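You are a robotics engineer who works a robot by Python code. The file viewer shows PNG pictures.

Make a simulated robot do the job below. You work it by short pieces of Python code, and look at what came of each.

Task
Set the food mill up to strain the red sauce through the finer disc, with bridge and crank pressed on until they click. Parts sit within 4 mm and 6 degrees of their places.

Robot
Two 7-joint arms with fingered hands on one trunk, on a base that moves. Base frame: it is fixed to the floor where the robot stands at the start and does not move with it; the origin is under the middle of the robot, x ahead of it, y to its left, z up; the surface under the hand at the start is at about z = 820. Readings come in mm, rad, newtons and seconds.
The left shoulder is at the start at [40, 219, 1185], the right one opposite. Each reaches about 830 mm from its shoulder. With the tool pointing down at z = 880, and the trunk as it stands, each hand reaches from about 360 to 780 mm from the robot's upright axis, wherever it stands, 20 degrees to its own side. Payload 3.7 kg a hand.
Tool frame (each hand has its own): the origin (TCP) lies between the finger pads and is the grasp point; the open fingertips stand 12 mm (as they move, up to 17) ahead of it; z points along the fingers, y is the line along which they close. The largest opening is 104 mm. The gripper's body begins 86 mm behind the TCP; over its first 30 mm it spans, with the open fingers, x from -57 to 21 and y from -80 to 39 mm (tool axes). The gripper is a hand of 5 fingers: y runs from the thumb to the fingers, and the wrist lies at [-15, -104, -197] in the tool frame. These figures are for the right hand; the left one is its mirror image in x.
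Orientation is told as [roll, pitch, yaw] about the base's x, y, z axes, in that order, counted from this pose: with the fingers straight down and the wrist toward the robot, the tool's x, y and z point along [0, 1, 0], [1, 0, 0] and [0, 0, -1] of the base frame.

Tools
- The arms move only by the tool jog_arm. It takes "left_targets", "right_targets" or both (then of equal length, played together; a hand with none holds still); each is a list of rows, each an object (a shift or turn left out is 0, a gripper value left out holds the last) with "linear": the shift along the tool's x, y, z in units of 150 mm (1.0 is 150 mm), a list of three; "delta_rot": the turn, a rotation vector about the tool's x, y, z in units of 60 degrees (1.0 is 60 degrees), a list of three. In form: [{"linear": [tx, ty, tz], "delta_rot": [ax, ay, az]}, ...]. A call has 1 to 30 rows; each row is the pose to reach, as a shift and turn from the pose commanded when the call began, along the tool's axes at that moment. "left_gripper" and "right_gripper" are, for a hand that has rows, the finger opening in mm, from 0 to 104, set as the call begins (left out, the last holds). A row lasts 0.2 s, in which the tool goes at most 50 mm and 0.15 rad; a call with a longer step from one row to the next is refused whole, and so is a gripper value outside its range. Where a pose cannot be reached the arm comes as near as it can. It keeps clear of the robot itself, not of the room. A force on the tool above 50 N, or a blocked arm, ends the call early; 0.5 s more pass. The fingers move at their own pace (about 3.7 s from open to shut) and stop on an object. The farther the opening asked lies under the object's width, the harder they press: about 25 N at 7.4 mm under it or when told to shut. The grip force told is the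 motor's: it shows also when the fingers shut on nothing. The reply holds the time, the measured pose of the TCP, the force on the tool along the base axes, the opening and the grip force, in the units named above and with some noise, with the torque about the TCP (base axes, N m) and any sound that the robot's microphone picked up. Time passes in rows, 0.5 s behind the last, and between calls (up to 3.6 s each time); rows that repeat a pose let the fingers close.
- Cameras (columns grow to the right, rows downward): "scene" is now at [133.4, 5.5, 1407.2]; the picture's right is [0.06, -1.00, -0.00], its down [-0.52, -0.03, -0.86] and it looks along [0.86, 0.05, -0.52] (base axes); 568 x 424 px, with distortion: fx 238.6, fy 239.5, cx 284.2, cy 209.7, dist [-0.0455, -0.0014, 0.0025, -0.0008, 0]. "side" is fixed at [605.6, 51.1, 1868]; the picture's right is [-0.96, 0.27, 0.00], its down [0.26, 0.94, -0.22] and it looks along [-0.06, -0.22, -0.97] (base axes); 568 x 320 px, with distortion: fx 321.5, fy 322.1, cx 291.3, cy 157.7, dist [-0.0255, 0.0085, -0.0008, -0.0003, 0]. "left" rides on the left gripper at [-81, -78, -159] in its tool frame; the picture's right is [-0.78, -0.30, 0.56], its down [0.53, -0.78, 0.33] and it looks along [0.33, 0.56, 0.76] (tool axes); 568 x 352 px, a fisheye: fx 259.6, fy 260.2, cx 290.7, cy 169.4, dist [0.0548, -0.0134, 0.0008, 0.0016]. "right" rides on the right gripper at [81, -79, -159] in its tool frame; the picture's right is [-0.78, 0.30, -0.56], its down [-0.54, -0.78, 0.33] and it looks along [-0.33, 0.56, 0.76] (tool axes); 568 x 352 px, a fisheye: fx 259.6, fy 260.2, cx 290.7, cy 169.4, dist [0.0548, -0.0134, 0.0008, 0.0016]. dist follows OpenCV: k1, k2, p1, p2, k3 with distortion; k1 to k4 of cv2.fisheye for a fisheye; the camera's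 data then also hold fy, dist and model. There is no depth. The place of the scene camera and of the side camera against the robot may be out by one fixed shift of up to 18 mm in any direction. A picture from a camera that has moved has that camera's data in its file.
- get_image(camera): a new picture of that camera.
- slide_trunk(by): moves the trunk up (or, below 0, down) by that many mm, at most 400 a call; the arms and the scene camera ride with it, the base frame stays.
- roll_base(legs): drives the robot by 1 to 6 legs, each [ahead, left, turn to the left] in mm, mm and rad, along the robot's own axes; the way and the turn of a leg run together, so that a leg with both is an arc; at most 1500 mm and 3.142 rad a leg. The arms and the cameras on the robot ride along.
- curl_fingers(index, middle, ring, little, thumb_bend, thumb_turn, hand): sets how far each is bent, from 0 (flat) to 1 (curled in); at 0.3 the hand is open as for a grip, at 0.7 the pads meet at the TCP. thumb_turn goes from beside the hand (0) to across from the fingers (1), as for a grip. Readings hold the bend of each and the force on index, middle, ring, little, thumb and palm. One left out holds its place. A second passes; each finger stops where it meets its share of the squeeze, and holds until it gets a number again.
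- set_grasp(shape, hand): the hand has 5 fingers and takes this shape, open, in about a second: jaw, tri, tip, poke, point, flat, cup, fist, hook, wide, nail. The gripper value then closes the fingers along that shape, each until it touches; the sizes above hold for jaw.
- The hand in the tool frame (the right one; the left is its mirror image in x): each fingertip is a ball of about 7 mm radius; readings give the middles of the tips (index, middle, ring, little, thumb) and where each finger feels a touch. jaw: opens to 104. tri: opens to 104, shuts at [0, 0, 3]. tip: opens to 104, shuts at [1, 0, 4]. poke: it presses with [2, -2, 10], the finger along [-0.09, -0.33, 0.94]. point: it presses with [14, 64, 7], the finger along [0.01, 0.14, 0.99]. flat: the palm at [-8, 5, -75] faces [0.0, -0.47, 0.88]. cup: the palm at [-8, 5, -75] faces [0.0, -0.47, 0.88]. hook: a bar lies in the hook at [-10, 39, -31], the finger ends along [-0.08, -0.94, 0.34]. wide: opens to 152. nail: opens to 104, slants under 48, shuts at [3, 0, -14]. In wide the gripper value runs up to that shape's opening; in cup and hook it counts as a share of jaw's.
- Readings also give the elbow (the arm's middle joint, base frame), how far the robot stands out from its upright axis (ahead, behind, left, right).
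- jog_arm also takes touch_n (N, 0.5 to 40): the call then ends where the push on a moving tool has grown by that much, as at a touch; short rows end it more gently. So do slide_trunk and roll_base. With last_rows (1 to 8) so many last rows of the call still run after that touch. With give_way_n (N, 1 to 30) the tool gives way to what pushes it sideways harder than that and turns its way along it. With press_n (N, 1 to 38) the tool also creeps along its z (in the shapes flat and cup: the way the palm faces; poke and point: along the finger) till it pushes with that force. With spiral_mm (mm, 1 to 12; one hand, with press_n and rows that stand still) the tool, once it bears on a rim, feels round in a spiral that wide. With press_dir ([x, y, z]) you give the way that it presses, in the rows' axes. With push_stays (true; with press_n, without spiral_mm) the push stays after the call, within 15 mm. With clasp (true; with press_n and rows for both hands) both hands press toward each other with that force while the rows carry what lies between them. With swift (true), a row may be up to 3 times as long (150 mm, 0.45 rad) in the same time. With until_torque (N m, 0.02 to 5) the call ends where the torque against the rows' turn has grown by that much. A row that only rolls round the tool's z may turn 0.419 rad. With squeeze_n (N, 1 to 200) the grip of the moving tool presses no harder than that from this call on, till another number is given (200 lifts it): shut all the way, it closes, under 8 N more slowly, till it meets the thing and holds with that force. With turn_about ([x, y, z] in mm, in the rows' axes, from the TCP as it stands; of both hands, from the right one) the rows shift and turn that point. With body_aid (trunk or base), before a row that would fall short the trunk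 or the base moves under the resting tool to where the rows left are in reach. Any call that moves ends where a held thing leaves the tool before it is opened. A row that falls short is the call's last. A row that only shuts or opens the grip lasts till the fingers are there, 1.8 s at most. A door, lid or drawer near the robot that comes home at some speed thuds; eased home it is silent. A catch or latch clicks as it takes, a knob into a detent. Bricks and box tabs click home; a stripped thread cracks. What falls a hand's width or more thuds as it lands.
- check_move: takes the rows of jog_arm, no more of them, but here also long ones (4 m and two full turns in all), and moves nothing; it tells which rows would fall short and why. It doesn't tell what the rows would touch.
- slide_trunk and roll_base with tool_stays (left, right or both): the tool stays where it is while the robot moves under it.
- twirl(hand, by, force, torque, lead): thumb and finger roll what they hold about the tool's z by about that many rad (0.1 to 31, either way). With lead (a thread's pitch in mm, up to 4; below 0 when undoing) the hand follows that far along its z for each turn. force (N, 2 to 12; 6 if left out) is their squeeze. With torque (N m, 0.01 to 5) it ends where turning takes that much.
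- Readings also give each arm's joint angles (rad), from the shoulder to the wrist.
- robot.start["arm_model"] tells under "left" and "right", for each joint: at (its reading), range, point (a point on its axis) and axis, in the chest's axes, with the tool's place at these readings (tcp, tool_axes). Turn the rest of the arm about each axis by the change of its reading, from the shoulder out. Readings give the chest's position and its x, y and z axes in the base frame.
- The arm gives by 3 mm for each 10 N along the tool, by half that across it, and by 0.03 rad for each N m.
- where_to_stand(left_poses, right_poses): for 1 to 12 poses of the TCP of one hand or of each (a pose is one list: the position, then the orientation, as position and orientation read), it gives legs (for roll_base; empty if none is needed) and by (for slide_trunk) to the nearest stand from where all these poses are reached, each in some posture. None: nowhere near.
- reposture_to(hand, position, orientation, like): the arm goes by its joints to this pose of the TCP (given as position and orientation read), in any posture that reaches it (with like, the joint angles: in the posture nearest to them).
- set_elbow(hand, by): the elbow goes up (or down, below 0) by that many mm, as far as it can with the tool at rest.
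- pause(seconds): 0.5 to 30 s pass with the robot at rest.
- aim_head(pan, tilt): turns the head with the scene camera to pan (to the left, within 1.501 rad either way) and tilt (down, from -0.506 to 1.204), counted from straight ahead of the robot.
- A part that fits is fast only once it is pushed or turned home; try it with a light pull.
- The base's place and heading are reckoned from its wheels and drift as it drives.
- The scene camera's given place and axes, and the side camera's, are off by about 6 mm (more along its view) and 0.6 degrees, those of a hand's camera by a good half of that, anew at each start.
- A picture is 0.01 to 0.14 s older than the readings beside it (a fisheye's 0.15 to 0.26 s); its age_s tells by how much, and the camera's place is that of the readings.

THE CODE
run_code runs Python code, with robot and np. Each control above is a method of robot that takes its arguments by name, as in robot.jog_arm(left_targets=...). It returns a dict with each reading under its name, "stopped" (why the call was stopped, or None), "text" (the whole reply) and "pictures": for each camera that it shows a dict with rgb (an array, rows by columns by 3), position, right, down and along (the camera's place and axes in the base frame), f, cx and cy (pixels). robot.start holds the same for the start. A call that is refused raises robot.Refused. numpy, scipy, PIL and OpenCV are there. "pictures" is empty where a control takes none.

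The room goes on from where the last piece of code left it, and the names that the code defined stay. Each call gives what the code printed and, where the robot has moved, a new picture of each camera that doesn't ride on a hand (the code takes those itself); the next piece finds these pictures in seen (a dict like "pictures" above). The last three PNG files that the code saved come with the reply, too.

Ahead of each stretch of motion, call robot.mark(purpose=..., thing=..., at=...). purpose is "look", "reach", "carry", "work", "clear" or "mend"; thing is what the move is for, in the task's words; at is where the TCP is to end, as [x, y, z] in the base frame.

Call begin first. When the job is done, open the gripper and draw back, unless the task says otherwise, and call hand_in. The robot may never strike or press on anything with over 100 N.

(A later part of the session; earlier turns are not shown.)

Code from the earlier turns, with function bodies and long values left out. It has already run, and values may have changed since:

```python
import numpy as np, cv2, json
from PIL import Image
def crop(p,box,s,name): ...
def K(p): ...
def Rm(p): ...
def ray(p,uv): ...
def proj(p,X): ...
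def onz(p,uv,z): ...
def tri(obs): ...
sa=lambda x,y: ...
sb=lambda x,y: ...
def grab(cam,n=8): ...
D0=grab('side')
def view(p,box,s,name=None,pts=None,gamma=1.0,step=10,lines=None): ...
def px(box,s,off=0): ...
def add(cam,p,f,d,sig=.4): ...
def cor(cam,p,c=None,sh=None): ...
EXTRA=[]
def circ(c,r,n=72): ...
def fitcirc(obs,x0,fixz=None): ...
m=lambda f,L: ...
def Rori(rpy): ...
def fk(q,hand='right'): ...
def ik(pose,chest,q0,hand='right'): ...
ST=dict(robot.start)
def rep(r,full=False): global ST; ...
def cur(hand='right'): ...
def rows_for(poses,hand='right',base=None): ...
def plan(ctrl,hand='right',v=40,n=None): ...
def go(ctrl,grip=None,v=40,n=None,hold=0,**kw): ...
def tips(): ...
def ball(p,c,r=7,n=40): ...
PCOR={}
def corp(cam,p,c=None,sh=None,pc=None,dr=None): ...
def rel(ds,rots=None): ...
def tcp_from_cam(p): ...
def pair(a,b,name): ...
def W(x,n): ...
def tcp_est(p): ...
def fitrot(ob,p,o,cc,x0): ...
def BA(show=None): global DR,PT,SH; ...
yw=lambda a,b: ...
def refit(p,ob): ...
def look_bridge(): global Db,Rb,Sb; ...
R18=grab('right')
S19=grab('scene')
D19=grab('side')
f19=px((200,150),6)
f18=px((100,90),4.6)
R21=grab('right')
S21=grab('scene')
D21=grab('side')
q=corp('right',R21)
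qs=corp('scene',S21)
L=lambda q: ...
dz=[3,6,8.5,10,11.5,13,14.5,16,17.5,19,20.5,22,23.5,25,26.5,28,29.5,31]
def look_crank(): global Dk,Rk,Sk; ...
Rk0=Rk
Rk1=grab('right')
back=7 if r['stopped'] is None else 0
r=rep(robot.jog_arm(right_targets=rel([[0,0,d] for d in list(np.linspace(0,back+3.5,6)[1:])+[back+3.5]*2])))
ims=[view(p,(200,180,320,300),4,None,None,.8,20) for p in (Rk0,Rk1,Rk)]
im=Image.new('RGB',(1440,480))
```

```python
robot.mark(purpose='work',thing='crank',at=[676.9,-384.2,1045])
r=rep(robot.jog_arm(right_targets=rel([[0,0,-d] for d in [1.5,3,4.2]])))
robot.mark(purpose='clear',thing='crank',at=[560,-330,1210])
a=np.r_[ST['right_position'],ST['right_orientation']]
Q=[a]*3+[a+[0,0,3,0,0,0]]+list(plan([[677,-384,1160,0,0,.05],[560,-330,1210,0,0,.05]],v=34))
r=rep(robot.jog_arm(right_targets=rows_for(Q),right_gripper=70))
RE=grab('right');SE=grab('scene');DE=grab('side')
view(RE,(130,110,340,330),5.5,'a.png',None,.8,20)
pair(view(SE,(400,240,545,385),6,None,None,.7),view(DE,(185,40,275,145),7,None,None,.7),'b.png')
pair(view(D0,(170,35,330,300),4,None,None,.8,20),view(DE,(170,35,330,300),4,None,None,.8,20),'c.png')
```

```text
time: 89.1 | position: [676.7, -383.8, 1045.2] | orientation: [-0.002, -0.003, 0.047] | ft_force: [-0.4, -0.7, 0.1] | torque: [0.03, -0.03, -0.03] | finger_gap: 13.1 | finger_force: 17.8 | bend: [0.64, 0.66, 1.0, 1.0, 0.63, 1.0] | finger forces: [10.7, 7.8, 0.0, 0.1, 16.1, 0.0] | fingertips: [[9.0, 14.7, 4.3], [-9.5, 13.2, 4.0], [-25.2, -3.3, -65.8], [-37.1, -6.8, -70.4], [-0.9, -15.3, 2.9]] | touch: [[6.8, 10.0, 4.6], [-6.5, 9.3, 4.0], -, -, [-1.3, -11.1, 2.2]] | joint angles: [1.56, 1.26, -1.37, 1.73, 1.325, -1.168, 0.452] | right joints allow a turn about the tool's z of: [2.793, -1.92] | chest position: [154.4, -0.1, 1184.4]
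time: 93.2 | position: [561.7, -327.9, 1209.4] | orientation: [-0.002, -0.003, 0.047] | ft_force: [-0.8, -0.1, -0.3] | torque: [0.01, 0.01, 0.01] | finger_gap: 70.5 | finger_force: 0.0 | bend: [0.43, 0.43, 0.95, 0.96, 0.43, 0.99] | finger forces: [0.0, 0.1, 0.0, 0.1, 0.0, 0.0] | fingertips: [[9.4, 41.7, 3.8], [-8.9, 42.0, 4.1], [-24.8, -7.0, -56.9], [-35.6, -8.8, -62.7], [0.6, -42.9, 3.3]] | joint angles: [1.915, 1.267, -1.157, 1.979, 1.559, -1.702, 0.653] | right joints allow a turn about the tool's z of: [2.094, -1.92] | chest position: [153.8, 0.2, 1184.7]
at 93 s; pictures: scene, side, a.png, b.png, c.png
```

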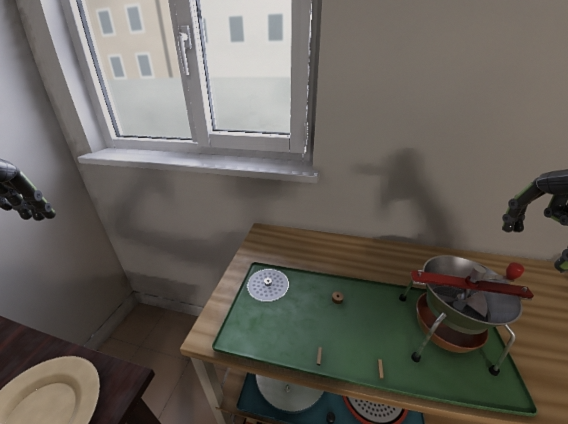

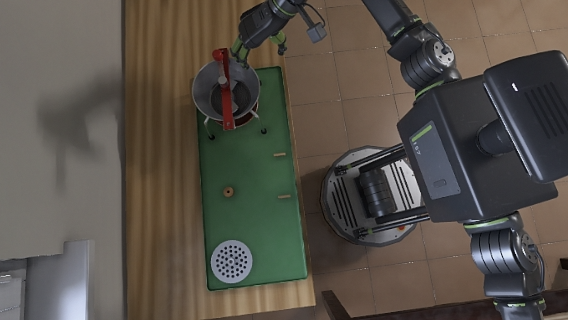

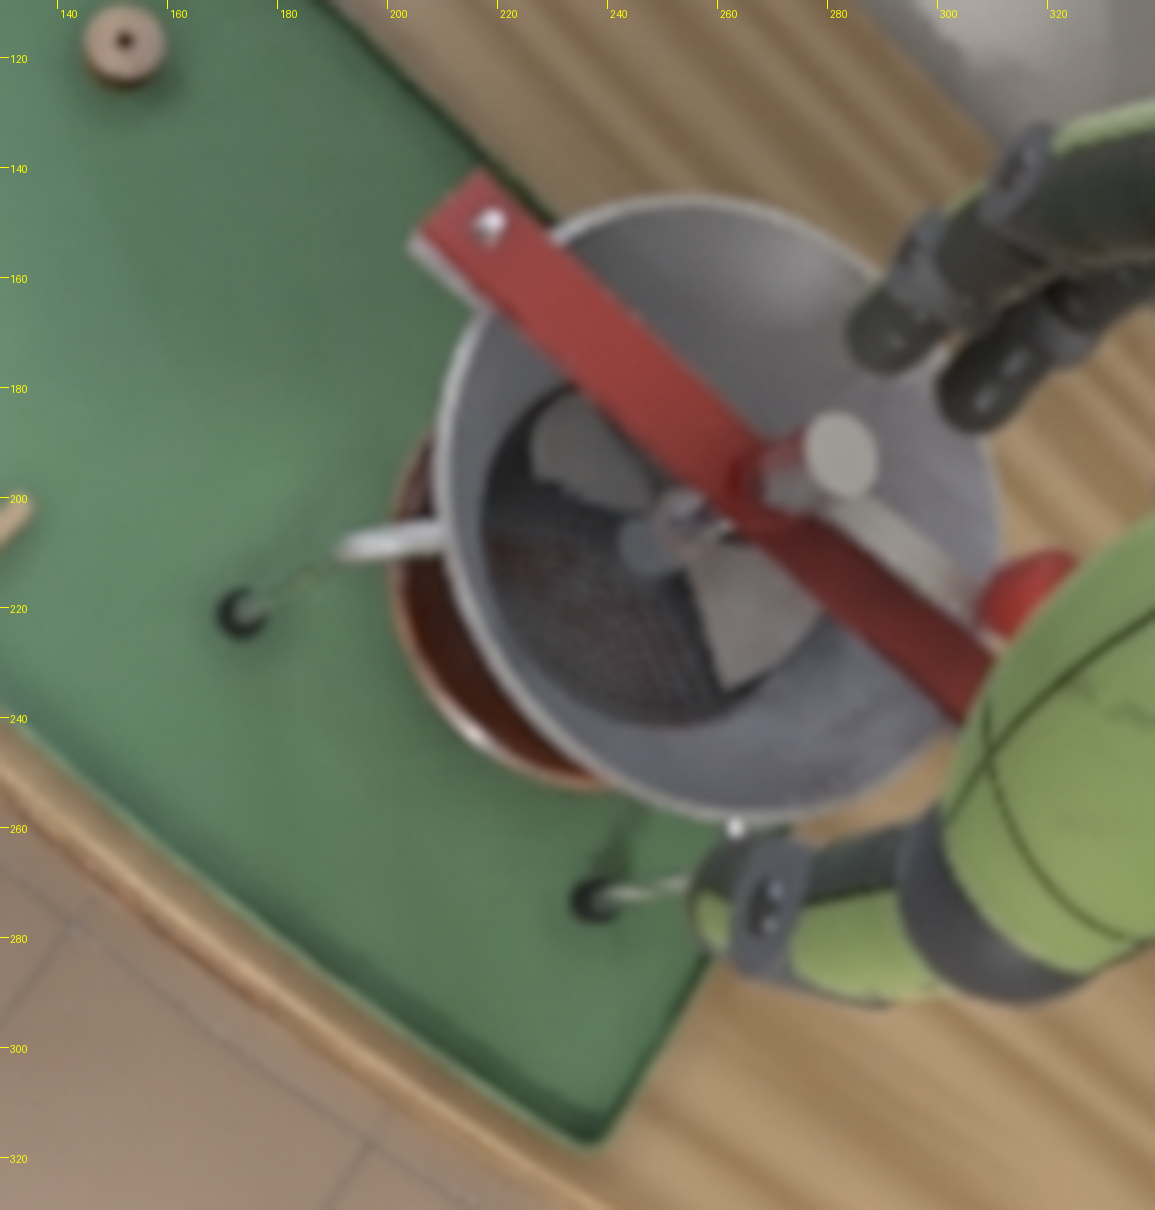

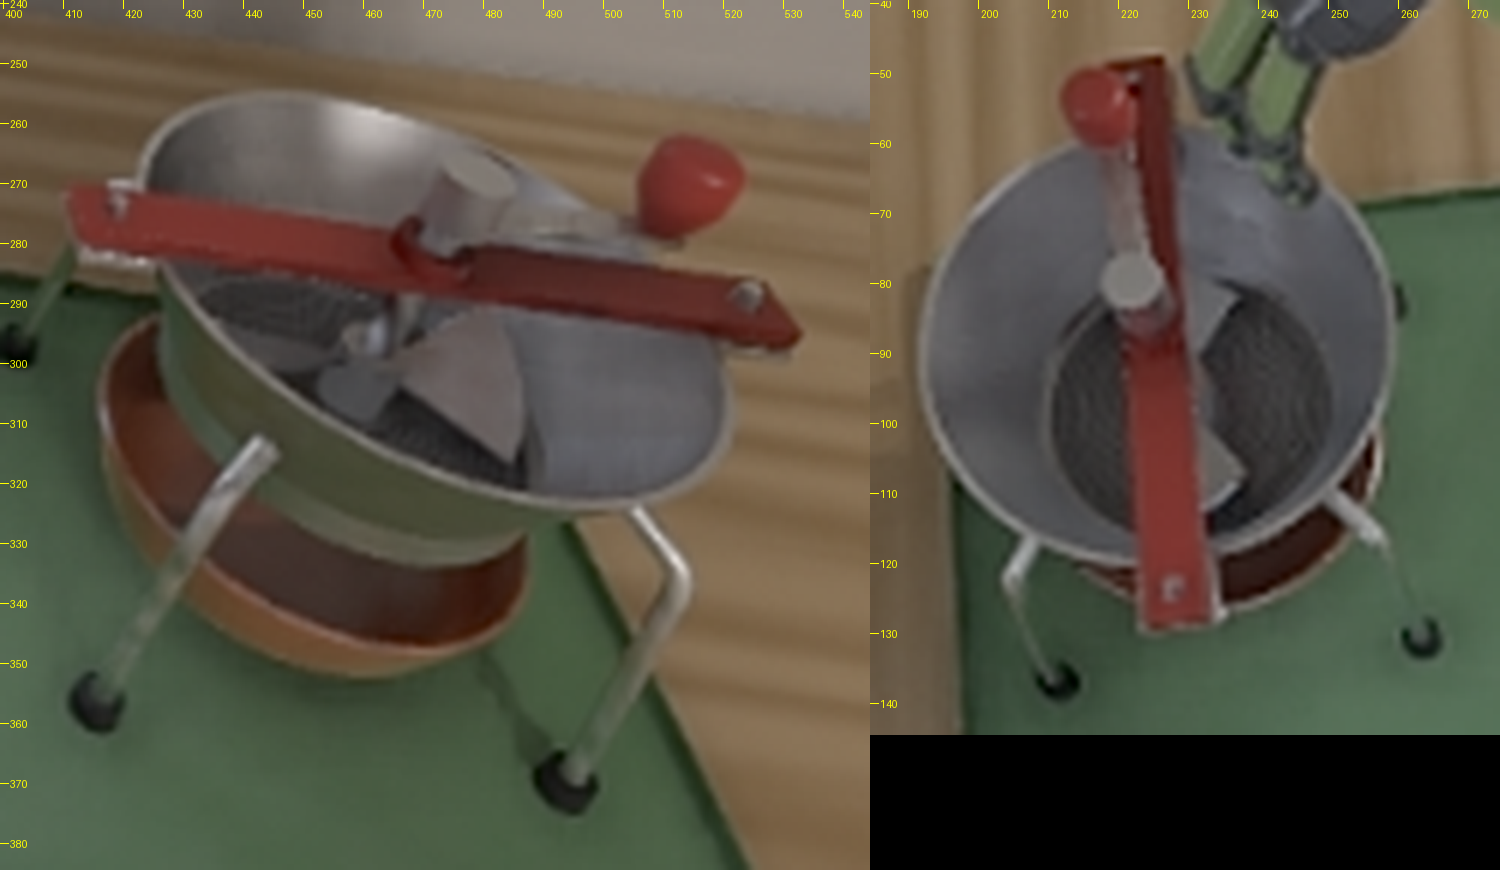

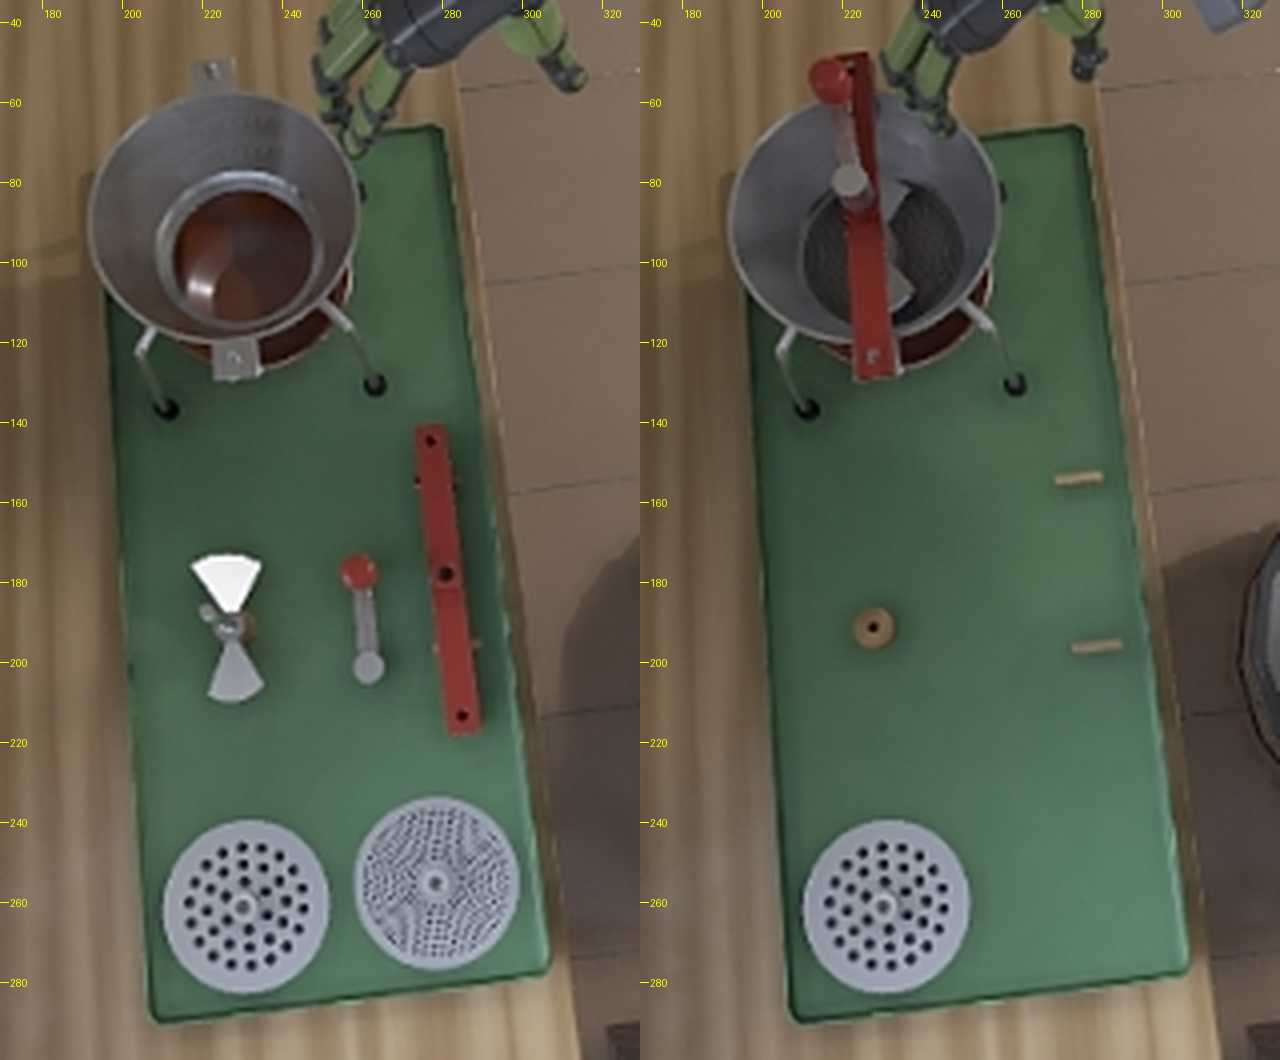

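```python
fa=px((130,110),5.5);fb=px((400,240),6);fc=px((185,40),7,870)
q=refit(RE,dict(pL=fa(492,220),tLn=fa(405,244),fNL=fa(242,613),fNR=fa(596,900)))
qs,qd=corp('scene',SE),corp('side',DE)
h,e=tri([(q,fa(841,455)),(qs,fb(478,176)),(qd,fc(1132,280))]);print('crank hub top',h,e,'axis',(PT['pL']+PT['pR'])/2)
k,e=tri([(qs,fb(691,184)),(qd,fc(1100,107))]);print('knob',k,'rel',k-h,'on tray',PT['knob']-PT['chub'])
print('bridge corners',tri([(q,fa(479,168)),(qs,fb(66,186)),(qd,fc(1143,631))])[0],tri([(qs,fb(803,333)),(qd,fc(1163,56))])[0],'tabs',PT['tLn'][2])
print('disc hub',PT['dhub'])
```

```text
[-0.133 -0.78   0.138 -0.001  0.    -0.001] [-0.6  0.1  0.8 -0.1 -0.2  0.2  0.4  0.1 -0.1 -0.7  0.1 -0.6  0.1 -0.2]
crank hub top [ 675.6 -385.3 1047.7] [array([0.1, 0.1]), array([ 0.1, -0.1]), array([0. , 0.1])] axis [ 675.711 -382.352 1012.978]
knob [ 670.8 -460.6 1051.5] rel [ -4.8 -75.3   3.8] on tray [-11.668 -74.559   6.987]
bridge corners [ 709.9 -259.8 1003.3] [ 642.9 -505.4 1007.3] tabs 998.8999996975209
disc hub [ 674.904 -382.483  941.14 ]
at 93 s; pictures: none, as the robot has not moved
```

Request:
hand_in()

```text
Handed in.
```

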